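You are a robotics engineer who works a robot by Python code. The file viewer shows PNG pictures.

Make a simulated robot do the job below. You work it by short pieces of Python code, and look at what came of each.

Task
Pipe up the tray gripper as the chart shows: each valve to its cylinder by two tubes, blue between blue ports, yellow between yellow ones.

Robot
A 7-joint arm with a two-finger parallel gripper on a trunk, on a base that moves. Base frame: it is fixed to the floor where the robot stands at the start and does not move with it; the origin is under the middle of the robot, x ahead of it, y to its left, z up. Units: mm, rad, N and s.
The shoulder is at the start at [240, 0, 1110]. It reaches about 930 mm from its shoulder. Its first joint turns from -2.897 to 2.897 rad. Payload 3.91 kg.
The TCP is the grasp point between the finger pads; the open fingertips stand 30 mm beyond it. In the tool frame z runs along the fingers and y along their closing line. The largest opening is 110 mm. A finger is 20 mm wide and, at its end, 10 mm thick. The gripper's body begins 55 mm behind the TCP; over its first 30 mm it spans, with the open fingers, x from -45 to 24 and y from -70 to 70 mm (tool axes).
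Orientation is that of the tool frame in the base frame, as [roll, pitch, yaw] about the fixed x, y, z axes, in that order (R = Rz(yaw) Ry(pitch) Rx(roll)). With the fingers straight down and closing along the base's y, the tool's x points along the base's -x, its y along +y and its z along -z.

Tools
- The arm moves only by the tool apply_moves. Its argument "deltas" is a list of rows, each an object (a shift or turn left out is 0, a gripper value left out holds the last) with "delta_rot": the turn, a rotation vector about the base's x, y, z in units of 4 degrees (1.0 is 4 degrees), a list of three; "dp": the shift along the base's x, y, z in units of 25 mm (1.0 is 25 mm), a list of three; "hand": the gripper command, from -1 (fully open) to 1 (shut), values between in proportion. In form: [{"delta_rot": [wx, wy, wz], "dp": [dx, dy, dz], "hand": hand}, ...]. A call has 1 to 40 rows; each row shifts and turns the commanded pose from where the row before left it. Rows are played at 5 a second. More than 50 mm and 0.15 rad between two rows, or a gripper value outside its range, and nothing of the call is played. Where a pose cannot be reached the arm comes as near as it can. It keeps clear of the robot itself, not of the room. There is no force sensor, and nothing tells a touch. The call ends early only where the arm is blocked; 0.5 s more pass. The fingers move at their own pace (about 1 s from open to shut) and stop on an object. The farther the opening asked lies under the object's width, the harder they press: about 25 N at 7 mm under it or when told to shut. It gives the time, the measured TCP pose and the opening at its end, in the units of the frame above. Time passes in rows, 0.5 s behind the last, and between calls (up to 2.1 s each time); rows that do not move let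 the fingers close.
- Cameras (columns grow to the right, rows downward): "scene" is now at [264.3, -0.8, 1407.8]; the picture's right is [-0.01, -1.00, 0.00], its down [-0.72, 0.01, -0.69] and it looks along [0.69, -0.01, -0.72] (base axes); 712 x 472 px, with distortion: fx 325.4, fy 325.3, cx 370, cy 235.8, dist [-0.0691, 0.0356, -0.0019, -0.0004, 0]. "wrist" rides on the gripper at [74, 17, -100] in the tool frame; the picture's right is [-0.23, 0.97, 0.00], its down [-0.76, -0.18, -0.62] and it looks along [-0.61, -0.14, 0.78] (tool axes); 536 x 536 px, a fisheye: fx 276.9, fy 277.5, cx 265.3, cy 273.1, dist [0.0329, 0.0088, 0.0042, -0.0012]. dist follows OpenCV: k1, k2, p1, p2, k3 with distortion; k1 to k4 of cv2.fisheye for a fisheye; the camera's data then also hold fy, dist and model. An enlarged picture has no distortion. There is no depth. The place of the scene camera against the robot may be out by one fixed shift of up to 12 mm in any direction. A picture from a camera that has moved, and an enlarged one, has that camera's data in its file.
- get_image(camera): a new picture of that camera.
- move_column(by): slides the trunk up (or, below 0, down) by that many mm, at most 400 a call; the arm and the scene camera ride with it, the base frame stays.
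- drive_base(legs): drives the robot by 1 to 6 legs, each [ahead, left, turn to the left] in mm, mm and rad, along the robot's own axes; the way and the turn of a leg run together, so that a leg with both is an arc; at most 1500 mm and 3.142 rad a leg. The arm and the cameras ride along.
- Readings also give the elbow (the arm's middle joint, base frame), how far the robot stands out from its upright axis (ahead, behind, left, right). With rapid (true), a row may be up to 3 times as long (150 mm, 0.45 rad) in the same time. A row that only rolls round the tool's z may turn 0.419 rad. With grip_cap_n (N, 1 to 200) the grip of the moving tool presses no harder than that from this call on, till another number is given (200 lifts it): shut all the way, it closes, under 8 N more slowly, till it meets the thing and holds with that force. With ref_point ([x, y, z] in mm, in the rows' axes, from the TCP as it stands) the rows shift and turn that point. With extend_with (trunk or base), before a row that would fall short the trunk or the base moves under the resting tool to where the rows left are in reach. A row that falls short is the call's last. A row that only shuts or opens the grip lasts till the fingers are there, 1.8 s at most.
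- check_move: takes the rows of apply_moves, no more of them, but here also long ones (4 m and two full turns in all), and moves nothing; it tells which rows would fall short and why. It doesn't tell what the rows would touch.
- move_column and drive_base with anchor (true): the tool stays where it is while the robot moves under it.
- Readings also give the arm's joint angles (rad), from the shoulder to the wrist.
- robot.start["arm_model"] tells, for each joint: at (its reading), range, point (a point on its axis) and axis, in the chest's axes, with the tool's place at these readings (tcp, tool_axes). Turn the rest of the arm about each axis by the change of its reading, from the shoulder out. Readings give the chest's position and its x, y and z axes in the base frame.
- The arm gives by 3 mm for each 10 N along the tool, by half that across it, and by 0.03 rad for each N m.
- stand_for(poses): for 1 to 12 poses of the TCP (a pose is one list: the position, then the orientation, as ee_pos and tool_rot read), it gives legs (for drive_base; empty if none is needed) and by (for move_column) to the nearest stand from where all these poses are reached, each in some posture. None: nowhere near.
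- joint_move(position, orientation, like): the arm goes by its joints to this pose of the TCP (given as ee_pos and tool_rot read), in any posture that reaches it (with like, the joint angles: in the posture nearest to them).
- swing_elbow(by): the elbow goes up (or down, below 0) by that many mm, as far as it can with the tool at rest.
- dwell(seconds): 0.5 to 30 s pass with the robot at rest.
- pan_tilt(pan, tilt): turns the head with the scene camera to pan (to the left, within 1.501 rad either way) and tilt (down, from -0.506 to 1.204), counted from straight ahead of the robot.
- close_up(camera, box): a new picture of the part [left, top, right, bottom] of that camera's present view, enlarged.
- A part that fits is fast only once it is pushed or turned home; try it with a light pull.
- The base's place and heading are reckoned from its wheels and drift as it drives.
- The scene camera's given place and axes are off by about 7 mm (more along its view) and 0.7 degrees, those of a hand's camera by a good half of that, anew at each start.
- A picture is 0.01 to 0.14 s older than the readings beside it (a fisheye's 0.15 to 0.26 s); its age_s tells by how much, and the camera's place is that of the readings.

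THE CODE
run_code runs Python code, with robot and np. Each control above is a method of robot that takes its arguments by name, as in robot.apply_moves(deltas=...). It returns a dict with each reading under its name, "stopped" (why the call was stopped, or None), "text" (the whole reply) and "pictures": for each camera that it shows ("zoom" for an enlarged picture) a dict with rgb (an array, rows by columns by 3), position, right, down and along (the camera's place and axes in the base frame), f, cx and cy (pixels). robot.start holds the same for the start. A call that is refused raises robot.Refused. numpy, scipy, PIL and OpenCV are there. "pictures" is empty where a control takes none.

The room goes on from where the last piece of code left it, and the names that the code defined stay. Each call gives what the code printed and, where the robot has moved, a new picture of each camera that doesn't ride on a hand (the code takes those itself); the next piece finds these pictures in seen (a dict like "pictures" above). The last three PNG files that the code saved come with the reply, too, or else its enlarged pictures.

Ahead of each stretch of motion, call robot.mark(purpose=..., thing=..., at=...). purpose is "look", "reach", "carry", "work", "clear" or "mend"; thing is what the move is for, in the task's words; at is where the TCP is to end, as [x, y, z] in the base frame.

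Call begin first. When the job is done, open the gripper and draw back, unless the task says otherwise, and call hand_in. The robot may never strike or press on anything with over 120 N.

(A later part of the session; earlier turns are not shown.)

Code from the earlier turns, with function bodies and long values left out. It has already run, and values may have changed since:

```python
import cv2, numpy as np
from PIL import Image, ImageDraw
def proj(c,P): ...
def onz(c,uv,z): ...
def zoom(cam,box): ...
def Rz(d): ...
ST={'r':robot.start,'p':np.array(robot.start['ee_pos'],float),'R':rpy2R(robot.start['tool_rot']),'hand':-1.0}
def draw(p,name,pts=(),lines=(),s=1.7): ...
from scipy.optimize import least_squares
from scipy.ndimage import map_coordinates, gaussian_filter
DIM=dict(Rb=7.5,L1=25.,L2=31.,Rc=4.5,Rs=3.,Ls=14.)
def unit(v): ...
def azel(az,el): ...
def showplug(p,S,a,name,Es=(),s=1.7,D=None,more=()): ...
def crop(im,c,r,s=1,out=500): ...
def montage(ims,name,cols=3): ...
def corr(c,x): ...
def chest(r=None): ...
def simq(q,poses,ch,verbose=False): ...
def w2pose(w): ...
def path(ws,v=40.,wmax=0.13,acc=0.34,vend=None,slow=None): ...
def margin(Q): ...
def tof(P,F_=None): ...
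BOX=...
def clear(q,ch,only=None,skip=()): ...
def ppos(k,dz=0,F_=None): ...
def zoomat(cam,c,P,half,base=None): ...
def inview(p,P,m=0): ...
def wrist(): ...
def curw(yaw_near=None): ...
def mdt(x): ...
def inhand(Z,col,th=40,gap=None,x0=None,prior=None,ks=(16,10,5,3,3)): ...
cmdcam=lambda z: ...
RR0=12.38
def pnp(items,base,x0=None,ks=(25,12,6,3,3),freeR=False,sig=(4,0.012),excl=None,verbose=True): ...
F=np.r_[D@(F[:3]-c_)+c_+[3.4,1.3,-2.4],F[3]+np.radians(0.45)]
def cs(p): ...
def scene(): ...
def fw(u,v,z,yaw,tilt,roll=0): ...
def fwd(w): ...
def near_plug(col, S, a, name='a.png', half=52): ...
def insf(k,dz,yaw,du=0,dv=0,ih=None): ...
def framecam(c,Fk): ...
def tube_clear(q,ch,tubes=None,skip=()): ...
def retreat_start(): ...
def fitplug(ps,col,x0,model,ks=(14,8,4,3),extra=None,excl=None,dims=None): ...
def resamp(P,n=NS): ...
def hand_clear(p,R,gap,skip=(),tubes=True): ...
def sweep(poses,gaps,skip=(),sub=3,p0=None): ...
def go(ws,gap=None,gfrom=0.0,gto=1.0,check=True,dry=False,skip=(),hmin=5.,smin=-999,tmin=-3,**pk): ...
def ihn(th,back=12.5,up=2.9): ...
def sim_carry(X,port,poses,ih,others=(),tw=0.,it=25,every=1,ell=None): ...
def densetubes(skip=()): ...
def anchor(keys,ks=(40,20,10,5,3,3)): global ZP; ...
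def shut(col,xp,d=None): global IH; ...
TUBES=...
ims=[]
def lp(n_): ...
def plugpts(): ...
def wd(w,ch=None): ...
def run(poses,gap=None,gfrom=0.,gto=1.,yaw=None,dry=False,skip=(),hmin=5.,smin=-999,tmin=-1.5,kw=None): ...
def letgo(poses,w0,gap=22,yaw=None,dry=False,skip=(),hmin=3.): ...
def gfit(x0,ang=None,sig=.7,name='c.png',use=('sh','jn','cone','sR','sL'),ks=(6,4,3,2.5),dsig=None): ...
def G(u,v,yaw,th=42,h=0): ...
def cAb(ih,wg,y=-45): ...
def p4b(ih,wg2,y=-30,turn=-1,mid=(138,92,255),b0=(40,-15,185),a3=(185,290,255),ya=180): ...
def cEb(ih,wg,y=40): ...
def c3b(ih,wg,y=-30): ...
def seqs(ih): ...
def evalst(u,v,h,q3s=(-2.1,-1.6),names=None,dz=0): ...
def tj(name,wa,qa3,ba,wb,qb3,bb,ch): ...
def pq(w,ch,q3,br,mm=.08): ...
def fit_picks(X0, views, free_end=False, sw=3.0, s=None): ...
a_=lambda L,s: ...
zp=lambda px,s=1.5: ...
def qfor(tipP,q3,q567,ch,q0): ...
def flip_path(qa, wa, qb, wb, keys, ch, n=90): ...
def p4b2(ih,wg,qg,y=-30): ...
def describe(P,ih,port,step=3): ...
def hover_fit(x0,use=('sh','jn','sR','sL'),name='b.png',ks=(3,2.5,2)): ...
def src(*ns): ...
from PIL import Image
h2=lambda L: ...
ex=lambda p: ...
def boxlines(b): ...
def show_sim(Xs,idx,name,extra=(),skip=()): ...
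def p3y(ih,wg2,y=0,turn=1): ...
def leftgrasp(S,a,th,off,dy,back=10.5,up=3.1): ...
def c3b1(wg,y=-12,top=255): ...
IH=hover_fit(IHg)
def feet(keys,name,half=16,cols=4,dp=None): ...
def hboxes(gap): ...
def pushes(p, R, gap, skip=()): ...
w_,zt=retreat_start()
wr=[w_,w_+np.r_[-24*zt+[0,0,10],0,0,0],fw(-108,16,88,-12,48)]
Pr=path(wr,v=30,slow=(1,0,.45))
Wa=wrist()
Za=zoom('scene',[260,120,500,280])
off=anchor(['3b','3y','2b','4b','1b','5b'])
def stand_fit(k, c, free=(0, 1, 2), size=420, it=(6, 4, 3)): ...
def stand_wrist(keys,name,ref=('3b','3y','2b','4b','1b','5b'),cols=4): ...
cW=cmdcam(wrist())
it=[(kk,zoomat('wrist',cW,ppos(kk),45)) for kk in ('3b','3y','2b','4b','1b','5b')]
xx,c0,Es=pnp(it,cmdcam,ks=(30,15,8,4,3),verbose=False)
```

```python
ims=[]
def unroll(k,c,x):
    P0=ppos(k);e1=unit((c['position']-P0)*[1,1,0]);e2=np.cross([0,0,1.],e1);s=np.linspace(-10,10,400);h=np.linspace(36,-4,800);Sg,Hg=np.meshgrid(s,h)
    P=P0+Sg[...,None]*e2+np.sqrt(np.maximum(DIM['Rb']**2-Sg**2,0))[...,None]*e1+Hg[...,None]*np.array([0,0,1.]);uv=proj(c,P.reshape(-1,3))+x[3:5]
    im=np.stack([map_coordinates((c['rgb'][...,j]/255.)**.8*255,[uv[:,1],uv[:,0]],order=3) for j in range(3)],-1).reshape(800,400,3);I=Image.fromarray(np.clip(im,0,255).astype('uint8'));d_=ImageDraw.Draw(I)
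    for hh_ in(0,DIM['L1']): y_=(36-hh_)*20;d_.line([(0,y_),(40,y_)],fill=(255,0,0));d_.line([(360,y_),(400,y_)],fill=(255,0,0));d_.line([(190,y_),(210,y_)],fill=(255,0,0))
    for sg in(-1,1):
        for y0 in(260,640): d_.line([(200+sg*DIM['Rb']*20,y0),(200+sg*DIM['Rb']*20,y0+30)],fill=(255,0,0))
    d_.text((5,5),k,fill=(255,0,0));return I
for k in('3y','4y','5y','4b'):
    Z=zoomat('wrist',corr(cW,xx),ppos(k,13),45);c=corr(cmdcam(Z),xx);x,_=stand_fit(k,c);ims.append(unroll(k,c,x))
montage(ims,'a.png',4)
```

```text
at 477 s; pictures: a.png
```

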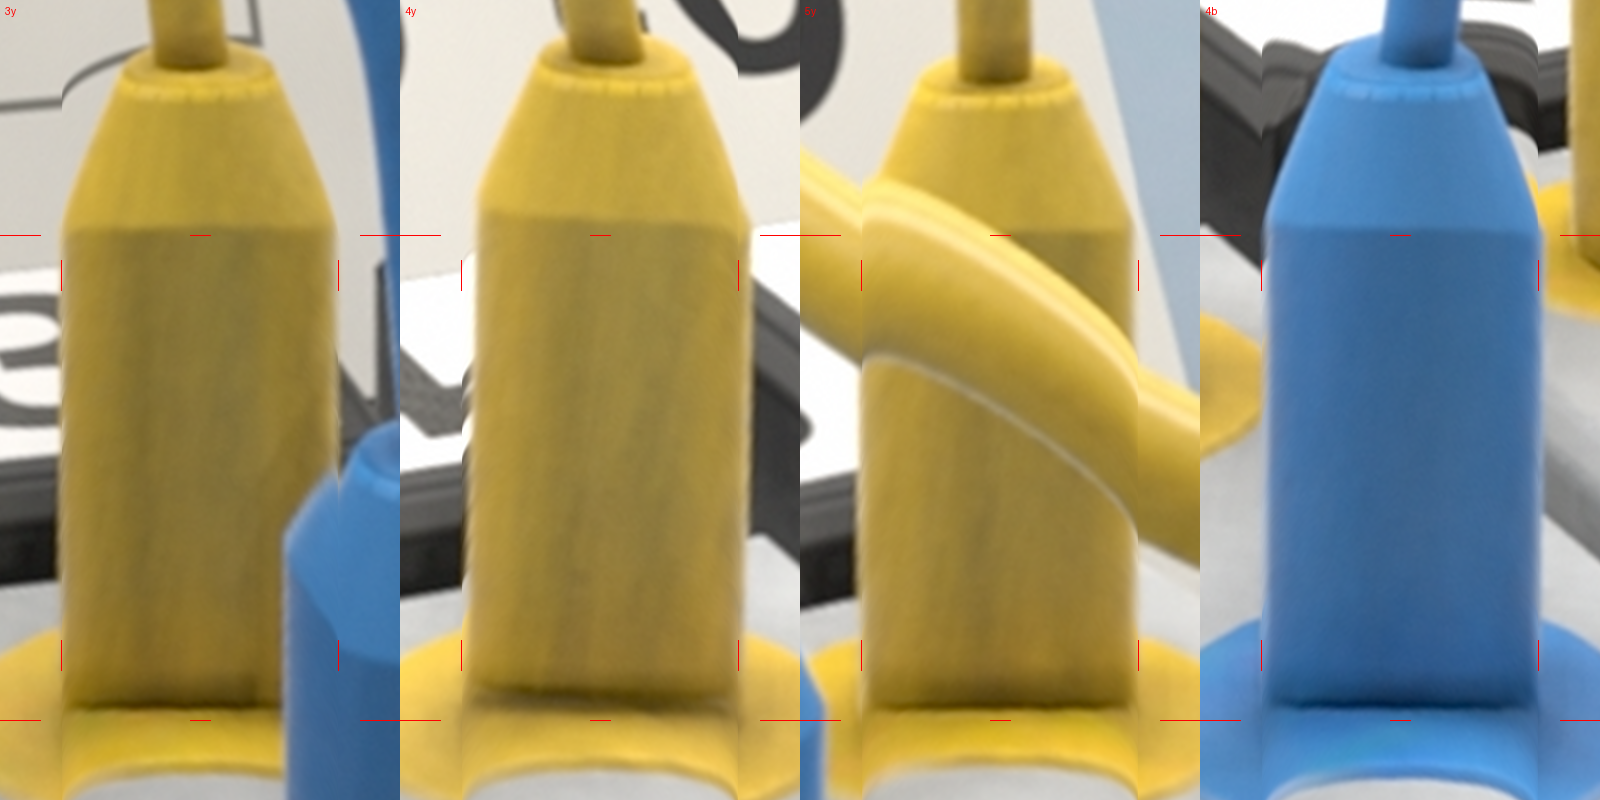

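```python
F[:2]-=off[:2]*0
S_=scene();ZT=F[2]-93
Pt=onz(cs(S_),(273.5,232),ZT+3);Z=zoomat('scene',cs(S_),Pt+[0,-20,8],39);c=cs(Z)
def mdT(x):
    a=azel(x[2],x[3]);return np.array([x[0],x[1],ZT+2.6])-DIM['Ls']*a,a
best=[]
for el0 in(-10,-25,-40):
    x,Es,e=fitplug([c],'b',[Pt[0],Pt[1],np.radians(112)+F[3],np.radians(el0)],mdT,ks=(20,12,6,3,3));ST_,aT=mdT(x);print(tof(ST_).round(1),np.degrees([x[2]-F[3],x[3]]).round(1),round(e,2),len(Es[0]));best.append((e,x))
x=min(best,key=lambda b:b[0])[1];S,a=mdT(x);crop(showplug(c,S,a,None,s=4),proj(c,S-8*a),130,4,800).save('a.png');cT=c
Zx=zoom('scene',[295,165,375,218]);Image.fromarray(Zx['rgb']).resize((1068,712),Image.LANCZOS).save('b.png')
Zw=zoom('wrist',[400,70,536,206]);Image.fromarray(Zw['rgb']).rotate(180).resize((800,800),Image.LANCZOS).save('c.png')
```

```text
[-50.1 355.8 -84.7] [102.6 -25.1] 0.41 81
[-50.1 355.9 -84.7] [102.7 -25.1] 0.42 81
[-48.1 358.3 -87.7] [119.2 -11.6] 0.29 83
at 477 s; pictures: a.png, b.png, c.png
```

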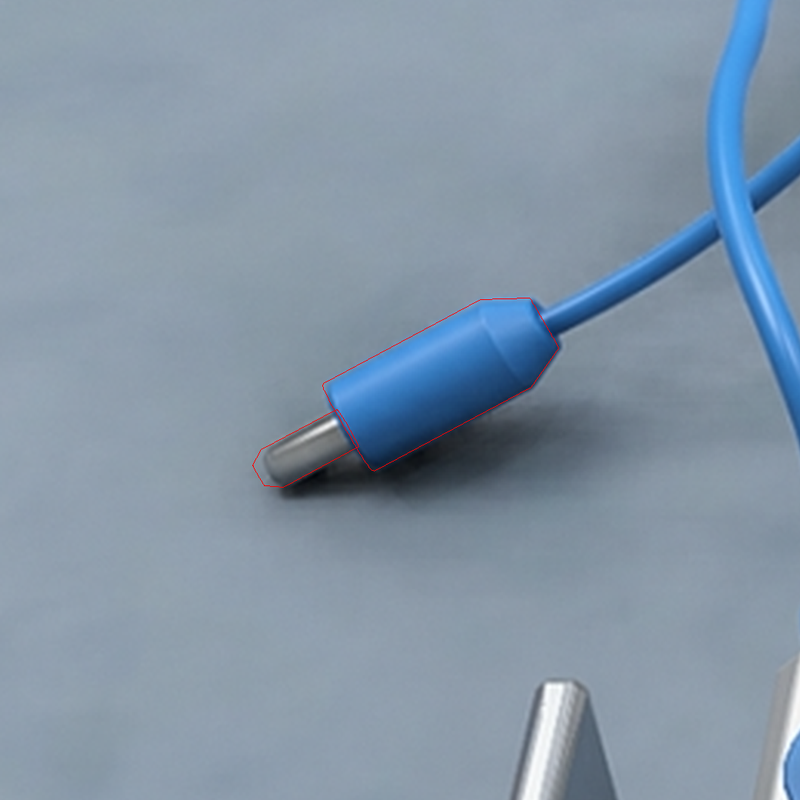

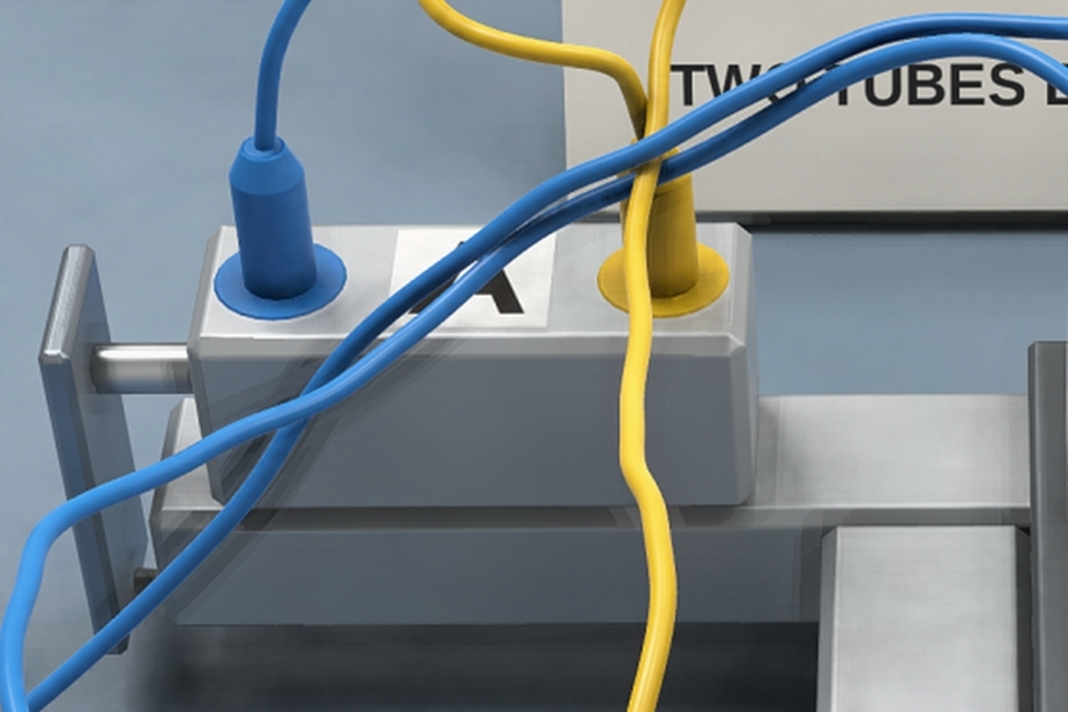

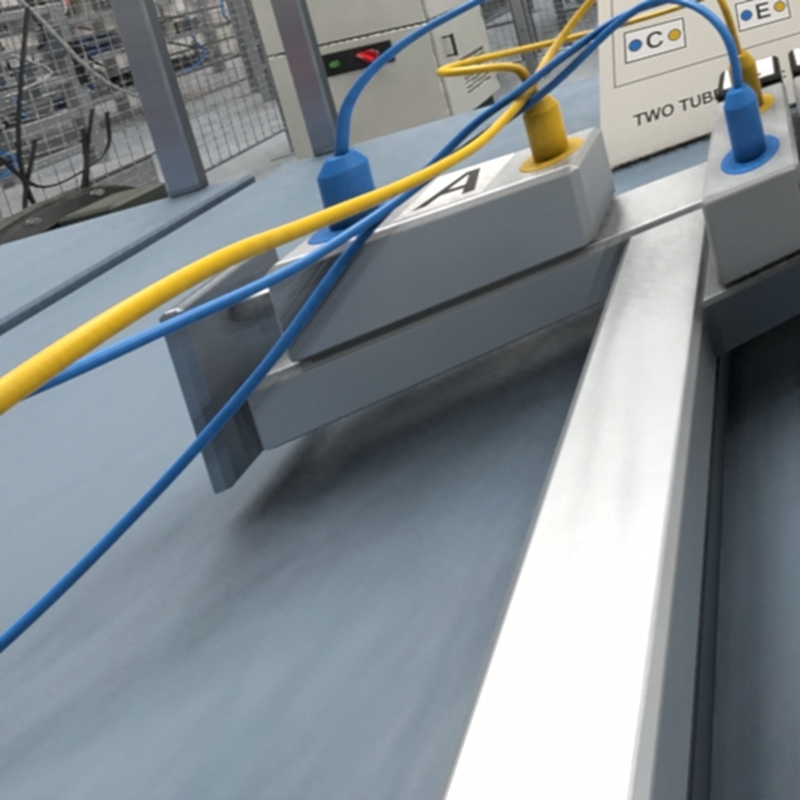

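```python
x,Es,e=fitplug([cT],'b',[Pt[0],Pt[1],np.radians(110)+F[3],np.radians(-19)],mdT,ks=(12,6,3,3),extra=lambda x:np.array([(x[3]+np.radians(19))/.004]));S,a=mdT(x);print(tof(S),np.degrees([x[2]-F[3],x[3]]),e)
vWa=framecam(corr(cmdcam(Wa),xx),F);vZa=framecam(cs(Za),F);h15=lambda L:[(np.array(L,float)+.5)/1.5-.5]
X0=TUBES['3b'].copy();Eb_=tof(S-30*a);X0+=np.outer(np.linspace(0,1,len(X0))**3,Eb_-X0[-1])
XL=fit_picks(X0,[(vWa,h2([(533,368),(543,405),(565,428)])+h2([(615,453),(670,455),(730,443),(790,420),(850,395),(890,355),(940,315),(1000,262),(1030,205),(1050,145)])),(vZa,h15([(565,212),(500,212),(450,212),(410,232),(370,252),(320,280),(275,315),(245,355),(215,395),(170,432),(122,465)]))],free_end=True,sw=6)
X1b=fit_picks(np.array(TUBES['1b']),[(vWa,h2([(738,312),(750,360),(780,398),(820,413),(860,398),(910,358),(960,310),(1010,255),(1045,228),(1070,220)])),(vZa,h15([(549,320),(545,270),(520,232),(470,217),(425,232),(370,262),(320,292),(270,330),(215,355),(175,380),(162,420),(175,475),(192,520)]))],sw=5)
X1y=fit_picks(np.array(TUBES['1y']),[(vWa,h2([(738,350),(755,400),(790,445),(835,462),(875,445),(905,395),(930,330),(960,295),(1010,268),(1070,253)])),(vZa,h15([(540,275),(538,210),(505,160),(450,135),(405,160),(378,215),(368,280),(367,350),(377,400),(365,460),(355,520)]))],sw=5)
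TUBES['3b'],TUBES['1b'],TUBES['1y']=XL,X1b,X1y
for X in(XL,X1b,X1y):print(np.round(resamp(X,10)).astype(int).tolist())
def tiltgrasp(S,a,th,back=12.,up=0.,dy=0.,off=0.):
    az=np.degrees(np.arctan2(a[1],a[0]));e=-np.degrees(np.arcsin(a[2]));h=unit(a*[1,1,0]);n=np.array([-h[1],h[0],0]);perp=np.cross(a,n);perp*=np.sign(perp[2])
    return np.r_[S-back*a+up*perp+off*n,az-180+dy,th-90+e,0]
for th_ in(42,46,50):
    for dy in(0,-6,-12):
        w=tiltgrasp(S,a,th_,12,0.5,dy);print(th_,dy,fwd(w),hand_clear(*w2pose(w),27,skip=('3b',)),wd(w))
draw(vZa,'a.png',lines=[proj(vZa,np.array(TUBES[k])) for k in('3b','1b','1y')],s=1.5)
```

```text
[-49.408 357.048 -86.009] [110.882 -18.992] 0.43333514888320224
[[-42, 0, 30], [-31, 14, 66], [-14, 51, 75], [2, 91, 69], [18, 129, 59], [23, 165, 38], [12, 203, 22], [-1, 237, 0], [-15, 263, -31], [-27, 295, -57], [-39, 331, -76]]
[[-189, 252, 30], [-169, 261, 65], [-128, 264, 63], [-92, 266, 41], [-56, 260, 20], [-24, 236, 10], [-5, 202, 26], [1, 166, 48], [2, 128, 66], [-17, 92, 62], [-42, 84, 30]]
[[-189, 180, 30], [-170, 170, 65], [-129, 170, 67], [-89, 176, 52], [-48, 178, 40], [-6, 181, 34], [34, 177, 43], [56, 157, 72], [48, 120, 83], [24, 91, 64], [0, 84, 30]]
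42 0 [-45.4 346.6 -81.6 -69.1 -29.    0. ] ((-7.9, 'body', 'pA'), 5.5, (0, 'body', '1b')) 683
42 -6 [-45.4 346.6 -81.6 -75.1 -29.    0. ] ((-4.8, 'body', 'pA'), 5.5, (0, 'body', '1b')) 671
42 -12 [-45.4 346.6 -81.6 -81.1 -29.    0. ] ((-8.5, 'body', 'pA'), 5.5, (0, 'body', '1b')) 659
46 0 [-45.4 346.6 -81.6 -69.1 -25.    0. ] ((-6.3, 'body', 'pA'), 6.1, (2, 'body', '1b')) 679
46 -6 [-45.4 346.6 -81.6 -75.1 -25.    0. ] ((0.1, 'body', 'pA'), 6.1, (1, 'body', '1b')) 669
46 -12 [-45.4 346.6 -81.6 -81.1 -25.    0. ] ((-3.9, 'body', 'pA'), 6.1, (0, 'body', '1b')) 659
50 0 [-45.4 346.6 -81.6 -69.1 -21.    0. ] ((-4.5, 'body', 'pA'), 6.8, (3, 'body', '1b')) 676
50 -6 [-45.4 346.6 -81.6 -75.1 -21.    0. ] ((2.4, 'body', 'pA'), 6.8, (1, 'body', '1b')) 668
50 -12 [-45.4 346.6 -81.6 -81.1 -21.    0. ] ((0.2, 'body', 'pA'), 6.8, (3, 'body', '1b')) 659
at 477 s; pictures: a.png
```

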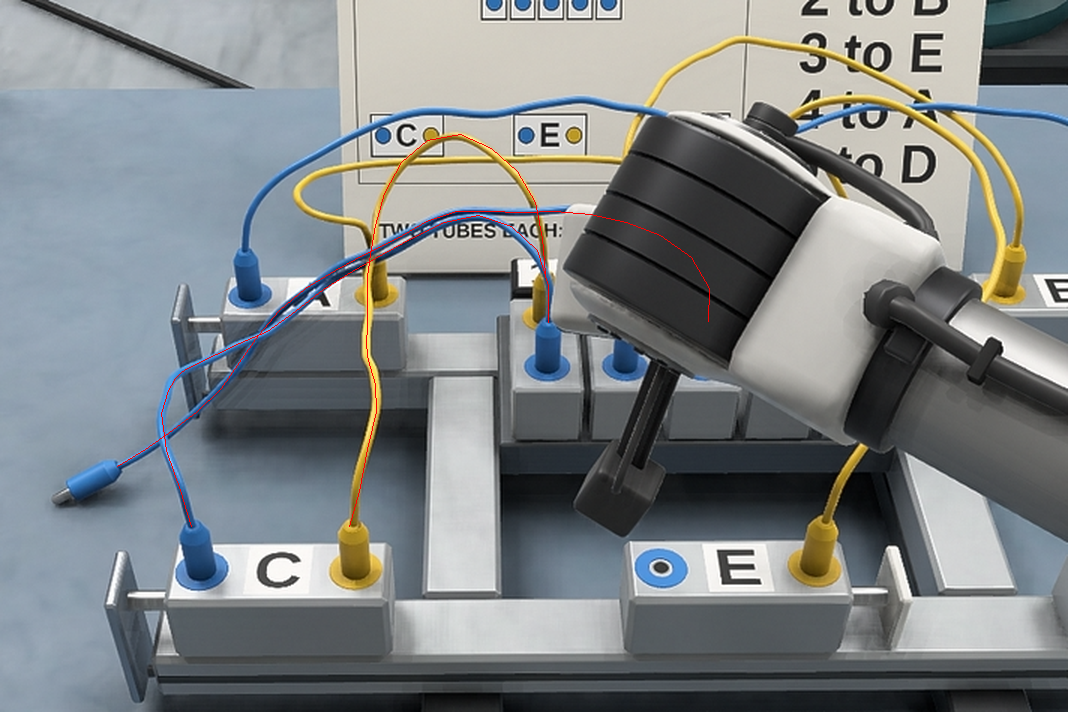

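```python
for th_ in(54,57):
    for dy in(0,-4,-8):
        w=tiltgrasp(S,a,th_,12.5,0,dy);print(th_,dy,fwd(w),hand_clear(*w2pose(w),27,skip=('3b',)),wd(w))
th=55;wgT=tiltgrasp(S,a,th,12.5,0,-5);wpT=wgT.copy();wpT[:3]+=Rz(np.degrees(F[3]))@[-2,4,58]
ws=[fw(-128,110,140,-28,34),fw(-92,290,135,-58,2),fw(-54,350,45,-72,-13),wpT]
Q,P=go(ws,gap=28,gfrom=.6,dry=True,v=42);Q2,E2=simq(Q[-1],path([wpT,wgT]),chest());print(Q2[-1],margin(Q2[-1]),tube_clear(Q2[-1],chest(),skip=('3b',)),clear(Q2[-1],chest(),'arm'))
ih=ihn(th,12.5,0-10*(np.cos(np.radians(th))-np.cos(np.radians(40))))
def cEb2(ih,wg,y=42):
    u,v,z,y0,t0=fwd(wg)[:5];return [fw(u-3,v+8,-35,y0,t0+2),fw(-65,335,110,y0+8,8),fw(-125,245,205,-35,38),fw(-195,125,190,12,52),insf('Eb',90,y,-14,14,ih),insf('Eb',42,y,-2,2,ih),insf('Eb',24,y,ih=ih)]
P=path([wgT]+cEb2(ih,wgT),v=40);Q3,E3=simq(Q2[-1],P,chest());print(E3.max(),margin(Q3).min(0),Q3[-1]);describe(P,ih,'3b',2);print(sweep(P,13,('3b',),p0=w2pose(wgT)))
```

```text
54 0 [-45.2 346.  -81.9 -69.1 -17.    0. ] ((-0.6, 'body', 'pA'), 7.1, (4, 'body', '1b')) 674
54 -4 [-45.2 346.  -81.9 -73.1 -17.    0. ] ((1.3, 'body', 'pA'), 7.1, (5, 'body', '1b')) 669
54 -8 [-45.2 346.  -81.9 -77.1 -17.    0. ] ((5.8, 'body', 'pA'), 7.1, (3, 'body', '1b')) 664
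57 0 [-45.2 346.  -81.9 -69.1 -14.    0. ] ((3.1, 'body', 'pA'), 7.6, (9, 'body', '1b')) 672
57 -4 [-45.2 346.  -81.9 -73.1 -14.    0. ] ((4.0, 'body', 'pA'), 7.6, (10, 'body', '1b')) 668
57 -8 [-45.2 346.  -81.9 -77.1 -14.    0. ] ((7.4, 'body', 'pA'), 7.6, (9, 'body', '1b')) 664
rows 17 | sim err 0.0 marg [1.62 0.48 1.1  0.4  1.34 0.08 0.93] end [ 0.23  1.37 -1.25  1.02  1.48 -1.6   2.05] 
  hand (45.4, 'body', 'plug Ab', 16) table 65.3 tubes (17, 'tip', '5y', 0) | arm 89 ('flange', 'pA') tubes (24, 'body', '1b') | every row is in reach
[ 0.234  1.297 -1.287  0.988  1.44  -1.53   2.002] [2.628 0.868 1.278 0.953 1.423 0.477 1.   ] (7, 'body', '1b') (np.float64(34.68773986140788), 'flange', 'pA')
0.06850514919196915 [1.216 0.306 1.102 0.142 1.252 0.022 0.9  ] [ 1.646  1.134 -1.463  2.152  1.546 -0.972 -0.346]
[-49, 359, -77] tool (106, -74) plug (106, -19) span 346
[-53, 365, -23] tool (106, -77) plug (106, -22) span 341
[-61, 356, 52] tool (109, -88) plug (109, -33) span 334
[-73, 338, 113] tool (-64, -79) plug (116, -46) span 337
[-91, 310, 155] tool (-55, -68) plug (125, -57) span 335
[-111, 275, 184] tool (-45, -58) plug (135, -67) span 329
[-133, 239, 193] tool (-32, -51) plug (148, -74) span 314
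[-158, 203, 191] tool (-19, -45) plug (161, -80) span 298
[-181, 167, 186] tool (-5, -41) plug (175, -84) span 284
[-195, 131, 179] tool (10, -38) plug (-170, -87) span 268
[-198, 98, 161] tool (24, -37) plug (-156, -88) span 244
[-201, 65, 121] tool (38, -35) plug (-142, -90) span 210
[-193, 40, 54] tool (42, -35) plug (84, -90) span 166
[-189, 36, 24] tool (42, -35) plug (84, -90) span 153
((4.7, 'body', 'pA', 0), 10.2, (8, 'body', '1b', 0))
at 477 s; pictures: scene
```

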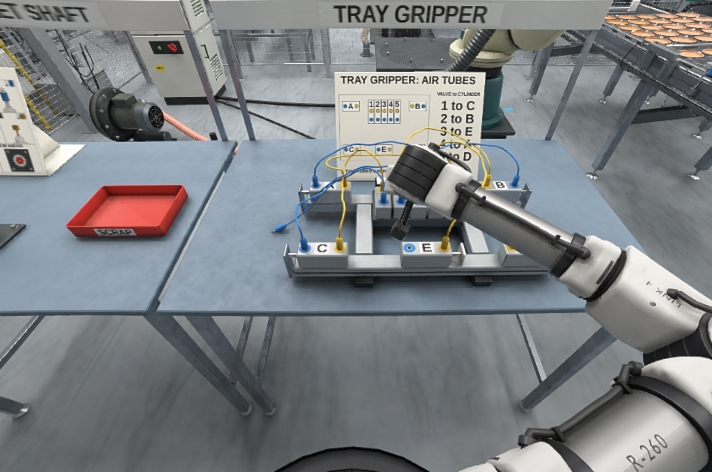

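```python
wgT=tiltgrasp(S,a,th,12.5,0,-8);wpT=wgT.copy();wpT[:3]+=Rz(np.degrees(F[3]))@[-3,5,52]
ws=[fw(-128,110,138,-28,36),fw(-95,285,130,-56,8),fw(-56,348,42,-72,-10),wpT]
robot.mark(purpose='reach',thing='free plug of the blue tube from valve 3',at=[float(v) for v in w2pose(wgT)[0]])
r=go(ws,gap=28,gfrom=.6,v=42)
Wb=wrist();cW=cmdcam(Wb)
try: off=anchor(['Cb','Ab','Cy','Ay'])
except Exception as e: print('anchor',e)
S1,a1=near_plug('b',S,a,name='b.png');print(np.degrees(np.arctan2(a1[1],a1[0])-F[3]))
c1=framecam(cW,F);draw(c1,'a.png',lines=[proj(c1,np.linspace(L[0],L[1],5)) for k in('pA','A','pC') for L in boxlines(BOX[k])],s=2)
Zs=zoom('scene',[230,150,350,260]);Image.fromarray(Zs['rgb']).save('c.png')
```

```text
rows 16 | sim err 0.1 marg [1.63 0.49 1.1  0.4  1.4  0.06 0.89] end [ 0.24  1.34 -1.23  1.05  1.44 -1.6   2.11] 
  hand (44.0, 'body', 'plug Ab', 15) table 59.3 tubes (17, 'tip', '5y', 0) | arm 85 ('flange', 'pA') tubes (24, 'finger', '5y') | every row is in reach
t 481.2 pos [820.8, 302.0, 938.9] rot [3.141, -0.281, 1.915] gap 27.8 q [0.267, 1.471, -1.447, 1.038, 1.663, -1.482, 2.103] elbow [585.9, -7.4, 1123.0] chest [125.2, -0.3, 1153.3] stopped None
   err [ 1.952 -1.068 -0.1  ] [0.098 0.    0.223]
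pnp [ 4.042  0.035  1.621  0.007  0.    -0.007] [('Cb', 46, 0.13), ('Ab', 0, None), ('Cy', 0, None), ('Ay', 0, None)]
tips - commanded [ 3.753  0.778 -1.988] turn [0.399 0.187 0.337]
plug [805.67  315.211 853.635] az 117.3 el -18.8 e 0.12 n 246 frame [-58. 357. -86.]
110.72745471045471
at 481 s; pictures: scene, b.png, a.png, c.png
```

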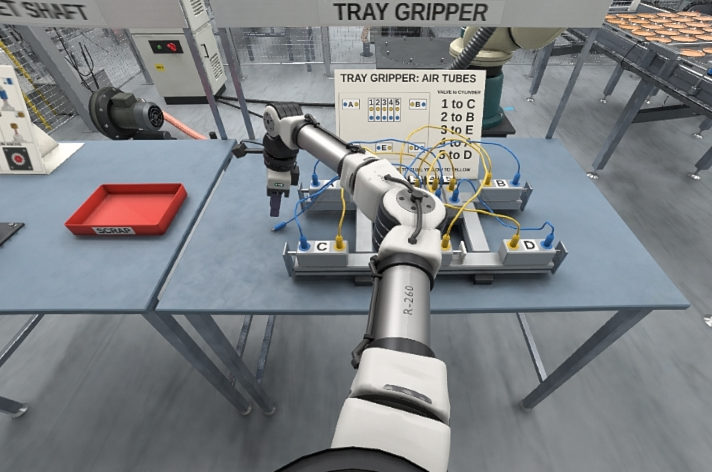

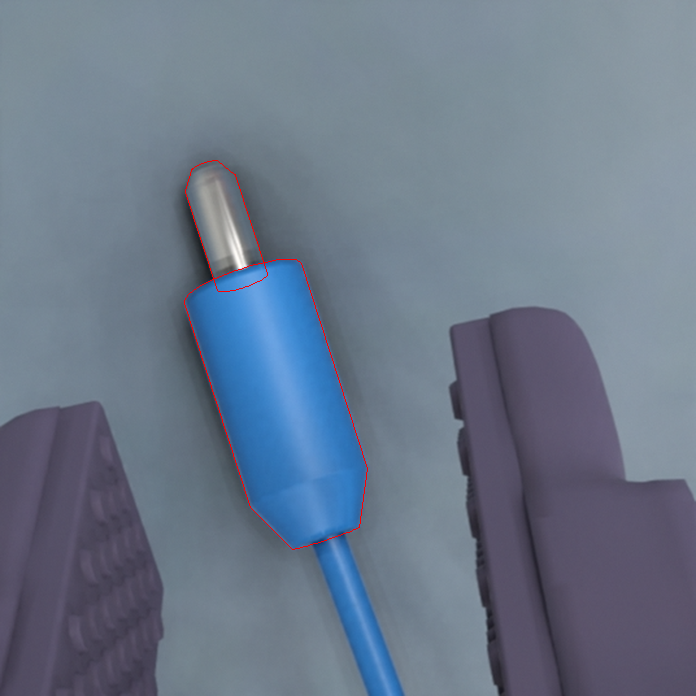

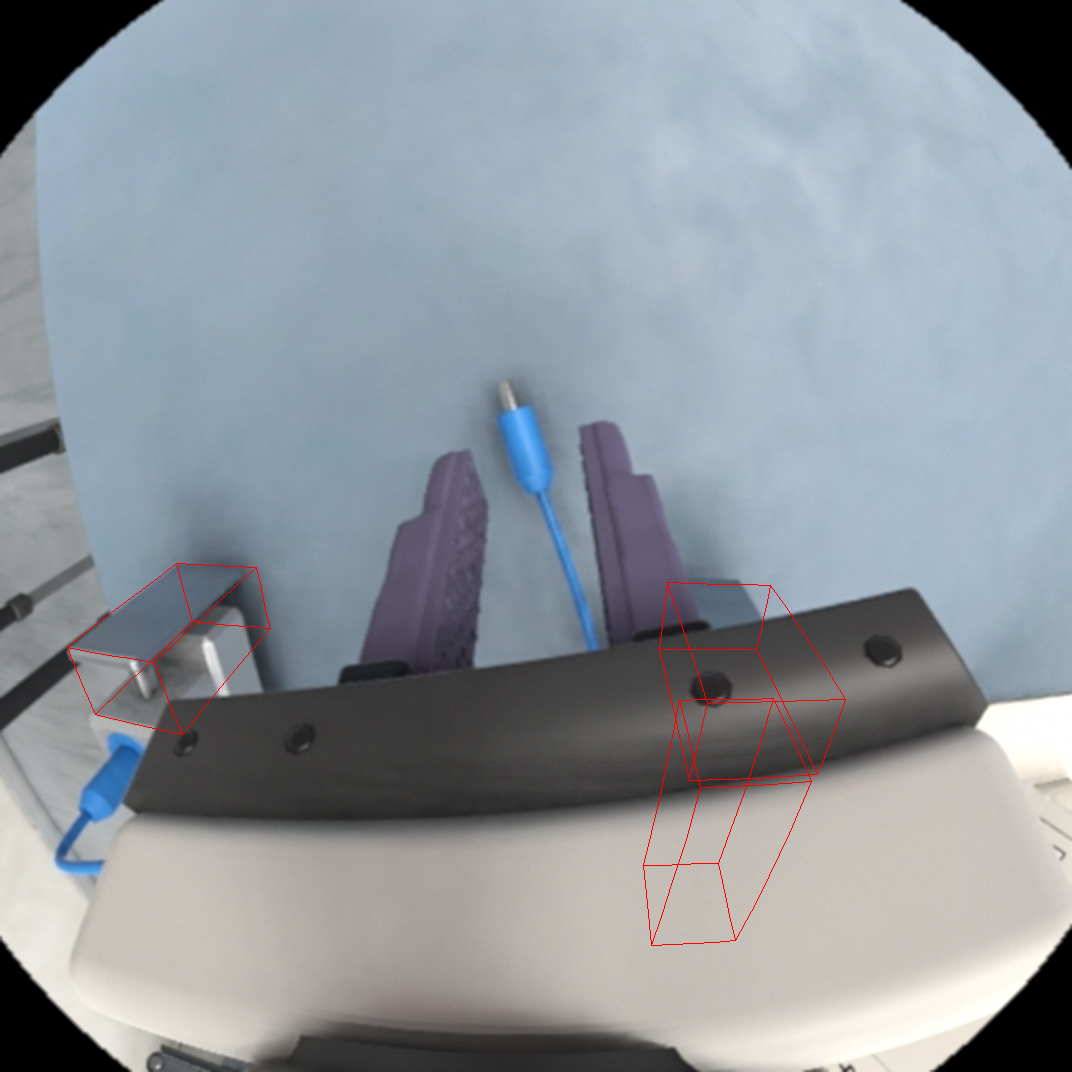

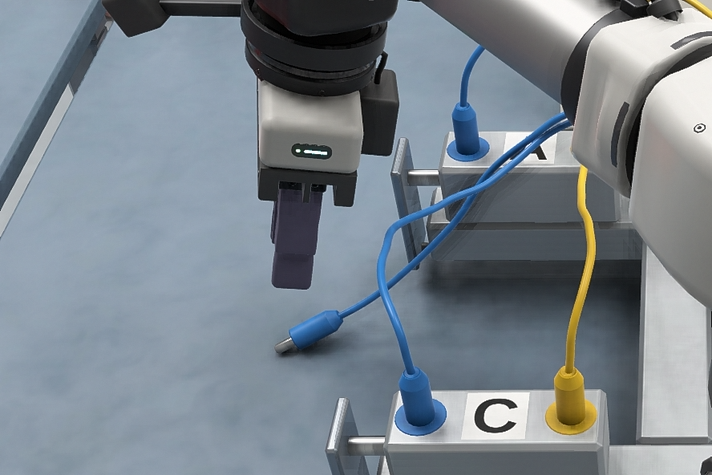

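```python
dF=Rz(np.degrees(F[3]))@[-8,0,0];F[:3]+=dF
wg=tiltgrasp(S1,a1,th,12.3,0.3,-8);print(fwd(wg))
r=go([wg],v=16,hmin=3,skip=('3b',))
Z=zoom('wrist',[210,180,320,290])
x0=np.r_[ST['R'].T@(S1-ST['p']),0,0];at0=ST['R'].T@a1;x0[4]=np.arcsin(at0[1]);x0[3]=np.arctan2(at0[0],at0[2]);print(np.degrees(x0[3:]))
xp,E,c=inhand(Z,'b',x0=x0,ks=(30,18,10,5,3,3),prior=lambda x:np.array([(x[3]-x0[3])/np.radians(.7)]));showplug(c,*mdt(xp),'a.png',s=1.3)
xg=gfit(xp,x0[3],.7,name='c.png')
Zs=zoom('scene',[240,185,330,245]);Image.fromarray(Zs['rgb']).resize((1068,712),Image.LANCZOS).save('b.png')
```

```text
[-46.  345.7 -82.2 -77.3 -16.2   0. ]
rows 7 | sim err 0.1 marg [2.57 0.7  1.08 1.02 1.2  0.53 0.88] end [ 0.3   1.4  -1.49  1.08  1.62 -1.41  2.11] 
  hand (6.9, 'body', 'pA', 6) table 7.0 tubes (4, 'body', '1b', 6) | arm 36 ('flange', 'pA') tubes (7, 'body', '1b') | every row is in reach
t 482.9 pos [814.5, 296.0, 886.1] rot [3.141, -0.282, 1.905] gap 27.8 q [0.293, 1.398, -1.489, 1.068, 1.623, -1.412, 2.103] elbow [579.1, -15.0, 1094.3] chest [123.9, -0.7, 1153.9] stopped None
   err [ 0.757 -1.054 -0.59 ] [-0.032 -0.046 -0.195]
[54.828 -7.571]
in hand: shoulder [ 9.424 -1.094 37.846] angle 55.05 side -7.98 | tips 12.3 behind shoulder, axis 1.0 below tips, y at grip 1.41 e 0.34 316
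grad: shoulder [ 8.856 -1.301 38.937] angle 53.9 side -7.9 | behind 12.5 below 2.0 y 1.16 tip [19.665 -3.145 46.813] {'sh': (24, -0.0), 'jn': (16, -0.0), 'cone': (8, -0.0), 'sR': (10, -0.1), 'sL': (10, 0.0)}
at 483 s; pictures: scene, a.png, c.png, b.png
```

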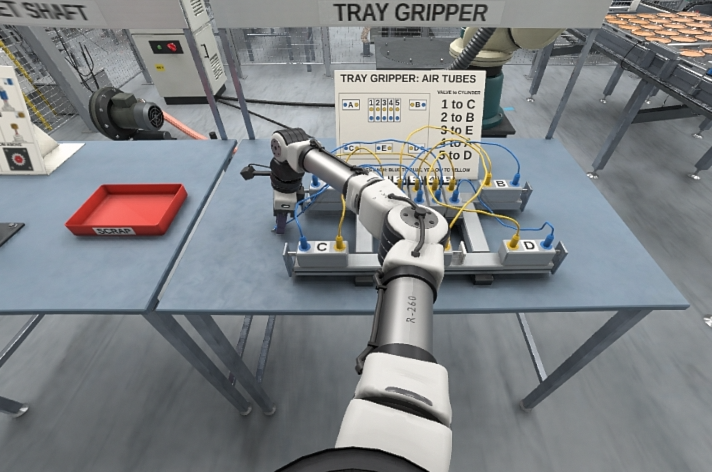

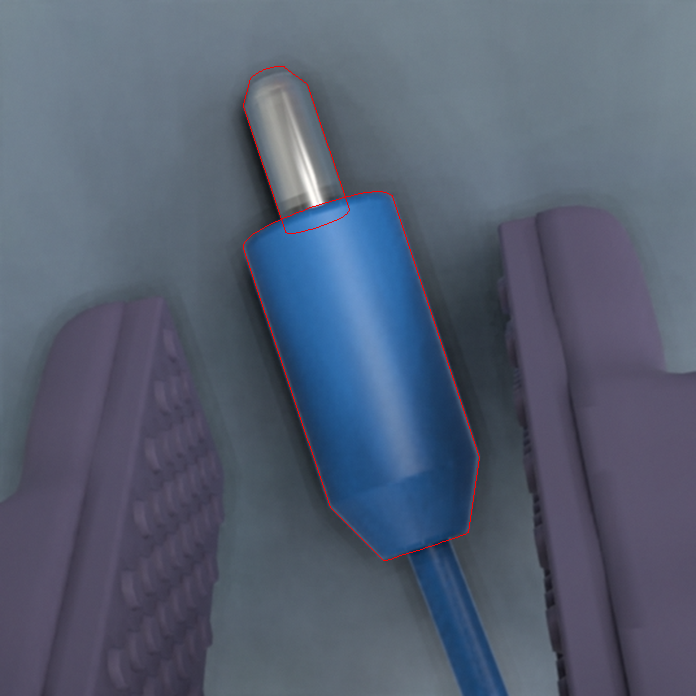

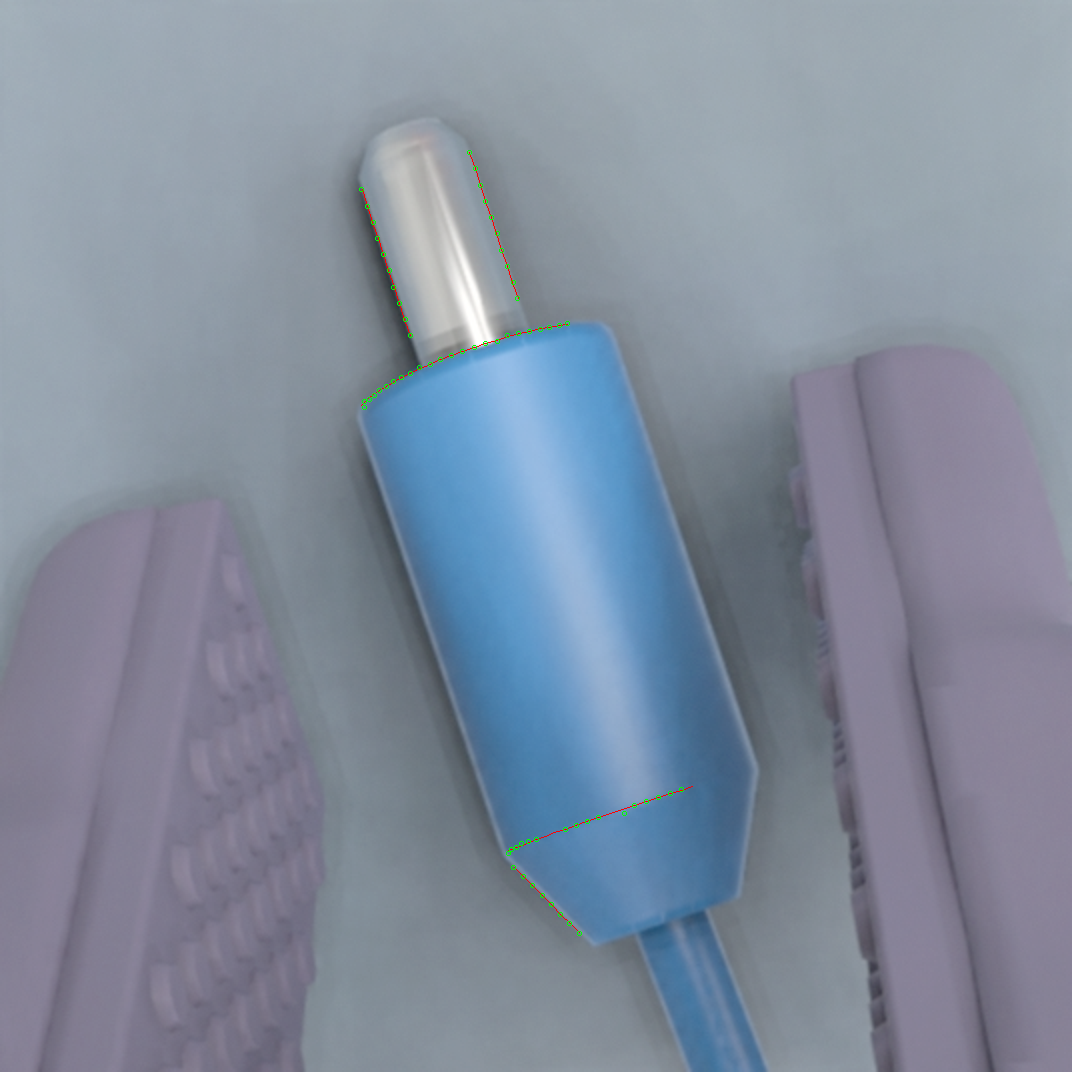

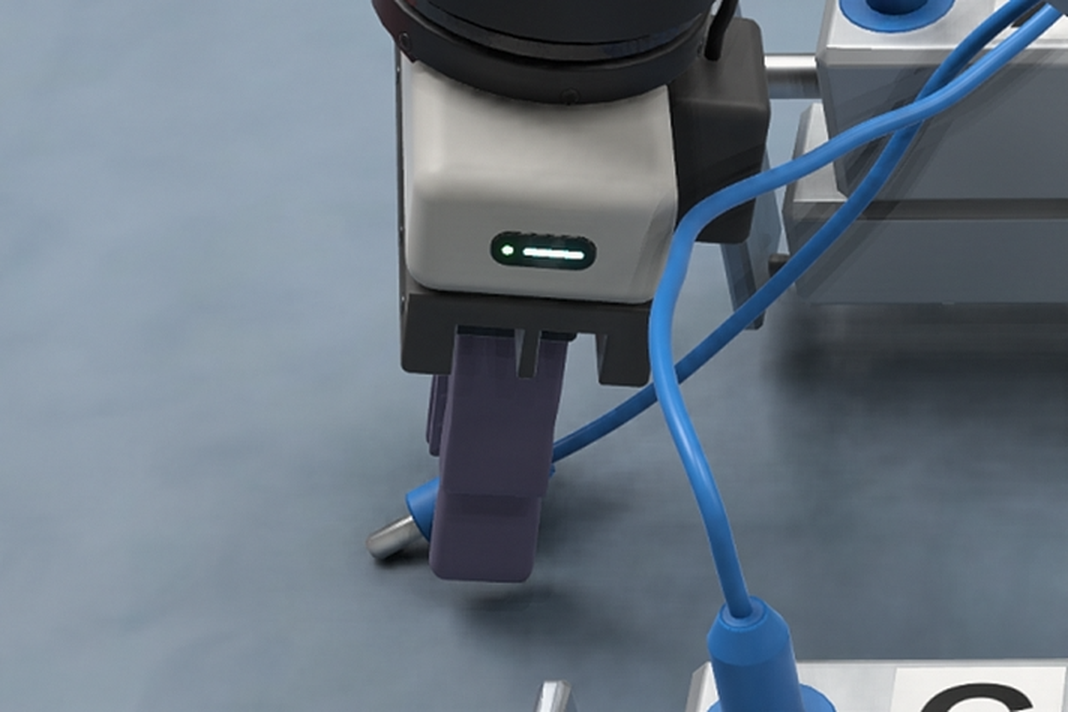

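```python
dd=1.6*ST['R'][:,2]
xq=xg.copy();xq[4]=0
x=shut('b',xq,dd)
IH=gfit(IH,np.radians(54.4),.6);print(IH)
Zs=zoomat('scene',cs(scene()),ST['p']+25*ST['R'][:,2],39);Image.fromarray(Zs['rgb']).resize((1068,712),Image.LANCZOS).save('a.png');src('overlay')
```

```text
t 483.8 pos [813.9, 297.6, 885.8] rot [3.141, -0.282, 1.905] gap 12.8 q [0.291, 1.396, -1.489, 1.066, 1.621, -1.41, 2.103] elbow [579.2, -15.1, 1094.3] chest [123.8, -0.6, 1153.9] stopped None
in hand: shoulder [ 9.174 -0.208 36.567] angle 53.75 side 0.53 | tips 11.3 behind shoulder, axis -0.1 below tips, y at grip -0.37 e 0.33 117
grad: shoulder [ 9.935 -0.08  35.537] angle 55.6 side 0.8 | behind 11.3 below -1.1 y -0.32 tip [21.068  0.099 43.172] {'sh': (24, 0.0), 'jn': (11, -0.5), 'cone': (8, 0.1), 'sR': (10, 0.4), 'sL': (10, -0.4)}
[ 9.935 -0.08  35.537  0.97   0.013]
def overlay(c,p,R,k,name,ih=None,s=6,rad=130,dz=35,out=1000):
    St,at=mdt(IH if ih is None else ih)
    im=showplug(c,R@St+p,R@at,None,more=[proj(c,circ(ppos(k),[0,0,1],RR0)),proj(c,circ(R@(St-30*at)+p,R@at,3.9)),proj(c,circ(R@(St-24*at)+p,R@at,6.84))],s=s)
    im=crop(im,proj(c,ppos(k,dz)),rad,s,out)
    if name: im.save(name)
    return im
at 484 s; pictures: scene, b.png, c.png, a.png
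```

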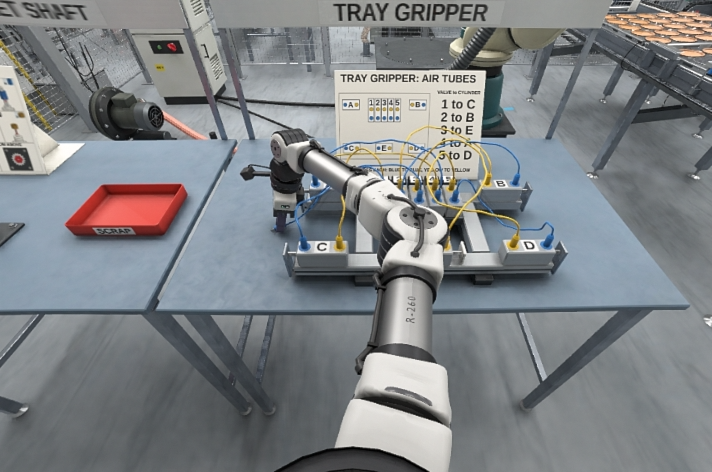

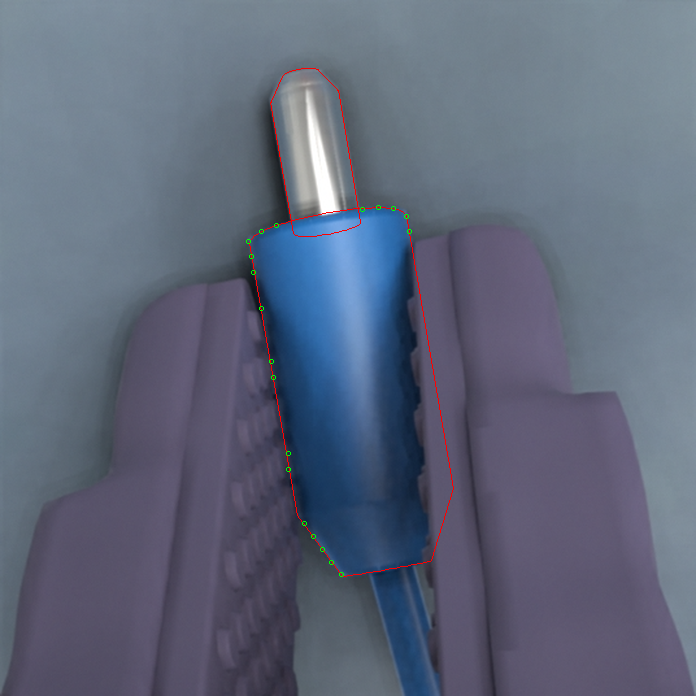

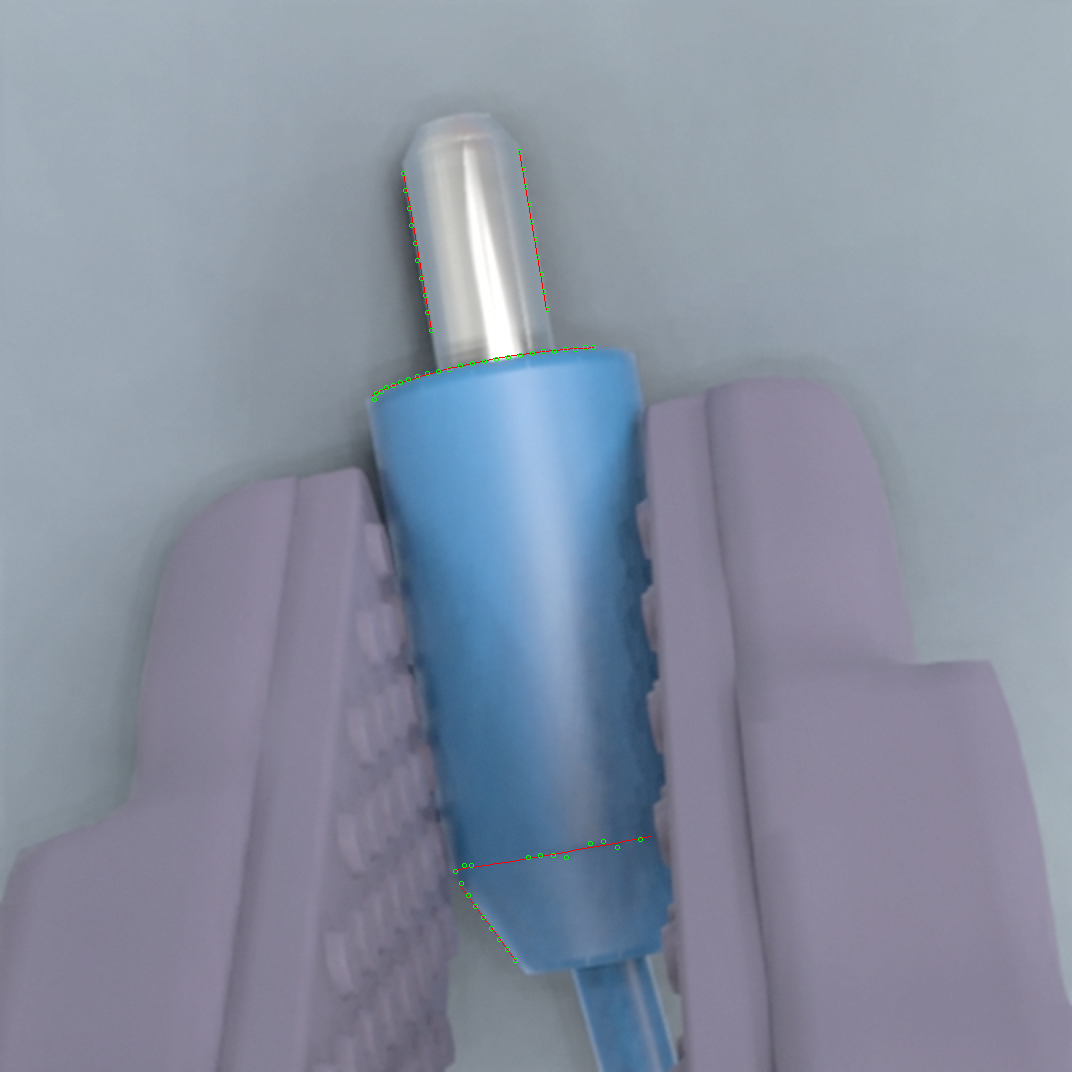

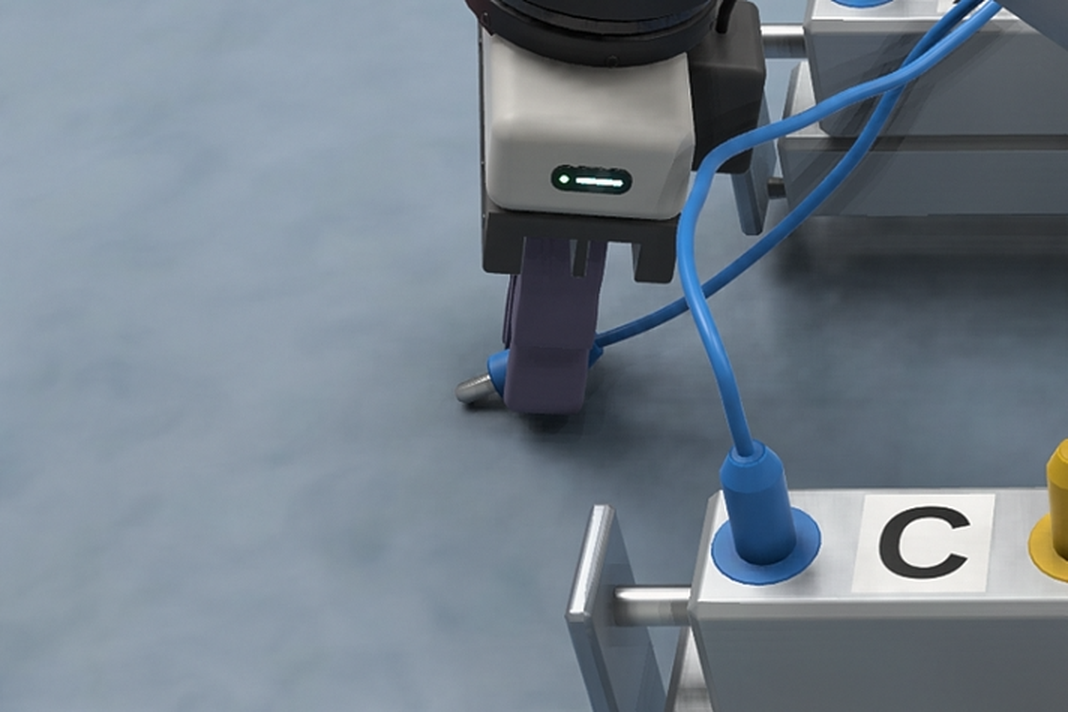

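```python
IH=gfit(IH,np.radians(54.8),.25,name=None);IHg=IH.copy();F[:3]-=dF*.5
wg=curw();print(fwd(wg))
for y in (25,45):
    P=path([wg]+cEb2(IH,wg,y),v=40)
    Xs,tw=sim_carry(np.array(TUBES['3b']),'3b',[(ST['p'],ST['R'])]+P,IH,densetubes(('3b',))+plugpts());print(y,len(P),'twist',round(tw,2))
    for i in (6,12,18,22,len(Xs)-1): print('  ',i,np.round(resamp(Xs[i],8)).astype(int).tolist())
show_sim(Xs,[6,12,16,20,23,len(Xs)-1],'a.png',skip=('3b',))
Q=run(P,dry=True,skip=('3b',));print(Q[::4].round(2))
```

```text
grad: shoulder [ 9.697 -0.125 35.9  ] angle 54.9 side 0.7 | behind 11.3 below -0.7 y -0.34 tip [20.746  0.039 43.655] {'sh': (24, 0.0), 'jn': (9, -0.6), 'cone': (8, 0.0), 'sR': (10, 0.5), 'sL': (10, -0.5)}
[-50.1 346.2 -83.8 -77.3 -16.2   0. ]
25 26 twist 1.07
   6 [[-42, 0, 30], [-21, 18, 72], [14, 57, 72], [30, 103, 52], [24, 154, 40], [5, 202, 53], [-16, 240, 84], [-38, 280, 111], [-58, 326, 105]]
   12 [[-42, 0, 30], [-29, 11, 79], [-6, 43, 115], [9, 86, 142], [8, 129, 173], [-10, 166, 207], [-40, 198, 237], [-79, 230, 249], [-111, 257, 220]]
   18 [[-42, 0, 30], [-31, 9, 81], [-14, 36, 123], [-8, 73, 161], [-23, 107, 199], [-55, 131, 233], [-99, 147, 257], [-150, 158, 256], [-181, 164, 216]]
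   22 [[-42, 0, 30], [-28, 16, 77], [-10, 57, 105], [-15, 105, 126], [-48, 136, 151], [-94, 138, 178], [-138, 116, 197], [-180, 84, 192], [-202, 66, 150]]
   26 [[-42, 0, 30], [-27, 21, 74], [-9, 69, 85], [-18, 119, 76], [-60, 149, 71], [-111, 142, 81], [-149, 109, 96], [-176, 64, 94], [-189, 36, 54]]
45 28 twist 0.85
   6 [[-42, 0, 30], [-21, 17, 72], [13, 57, 72], [29, 103, 51], [24, 154, 40], [5, 201, 52], [-16, 240, 82], [-38, 280, 110], [-58, 327, 103]]
   12 [[-42, 0, 30], [-29, 12, 79], [-6, 44, 114], [10, 87, 142], [8, 130, 172], [-9, 167, 206], [-39, 199, 236], [-78, 232, 248], [-110, 258, 219]]
   18 [[-42, 0, 30], [-31, 8, 81], [-14, 34, 124], [-8, 69, 163], [-23, 103, 201], [-56, 126, 235], [-101, 142, 258], [-153, 152, 256], [-183, 158, 216]]
   22 [[-42, 0, 30], [-29, 11, 80], [-10, 43, 118], [-9, 83, 152], [-32, 114, 188], [-74, 124, 219], [-123, 118, 238], [-172, 103, 231], [-199, 94, 189]]
   28 [[-42, 0, 30], [-28, 21, 74], [-13, 70, 85], [-23, 121, 77], [-65, 151, 72], [-115, 145, 82], [-153, 110, 96], [-178, 64, 94], [-189, 36, 54]]
rows 28 | sim err 0.1 marg [1.21 0.13 1.02 0.14 1.12 0.14 0.81] end [ 1.65  1.27 -1.53  2.13  1.68 -0.86 -0.43] 
  hand (11.3, 'body', 'pA', 0) table 8.3 tubes (3, 'body', '1b', 0) | arm 44 ('flange', 'pA') tubes (10, 'body', '1b') | every row is in reach
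[[ 0.29  1.41 -1.48  1.07  1.63 -1.42  2.11]
 [ 0.21  1.65 -1.48  1.09  1.64 -1.66  2.18]
 [ 0.22  1.89 -1.55  1.27  1.54 -1.86  2.03]
 [ 0.53  2.03 -1.47  1.79  1.41 -1.77  1.84]
 [ 1.02  1.95 -1.28  2.29  1.21 -1.46  1.54]
 [ 1.48  1.66 -1.23  2.41  1.29 -1.    0.77]
 [ 1.64  1.36 -1.41  2.2   1.75 -0.9  -0.32]]
at 484 s; pictures: scene, a.png
```

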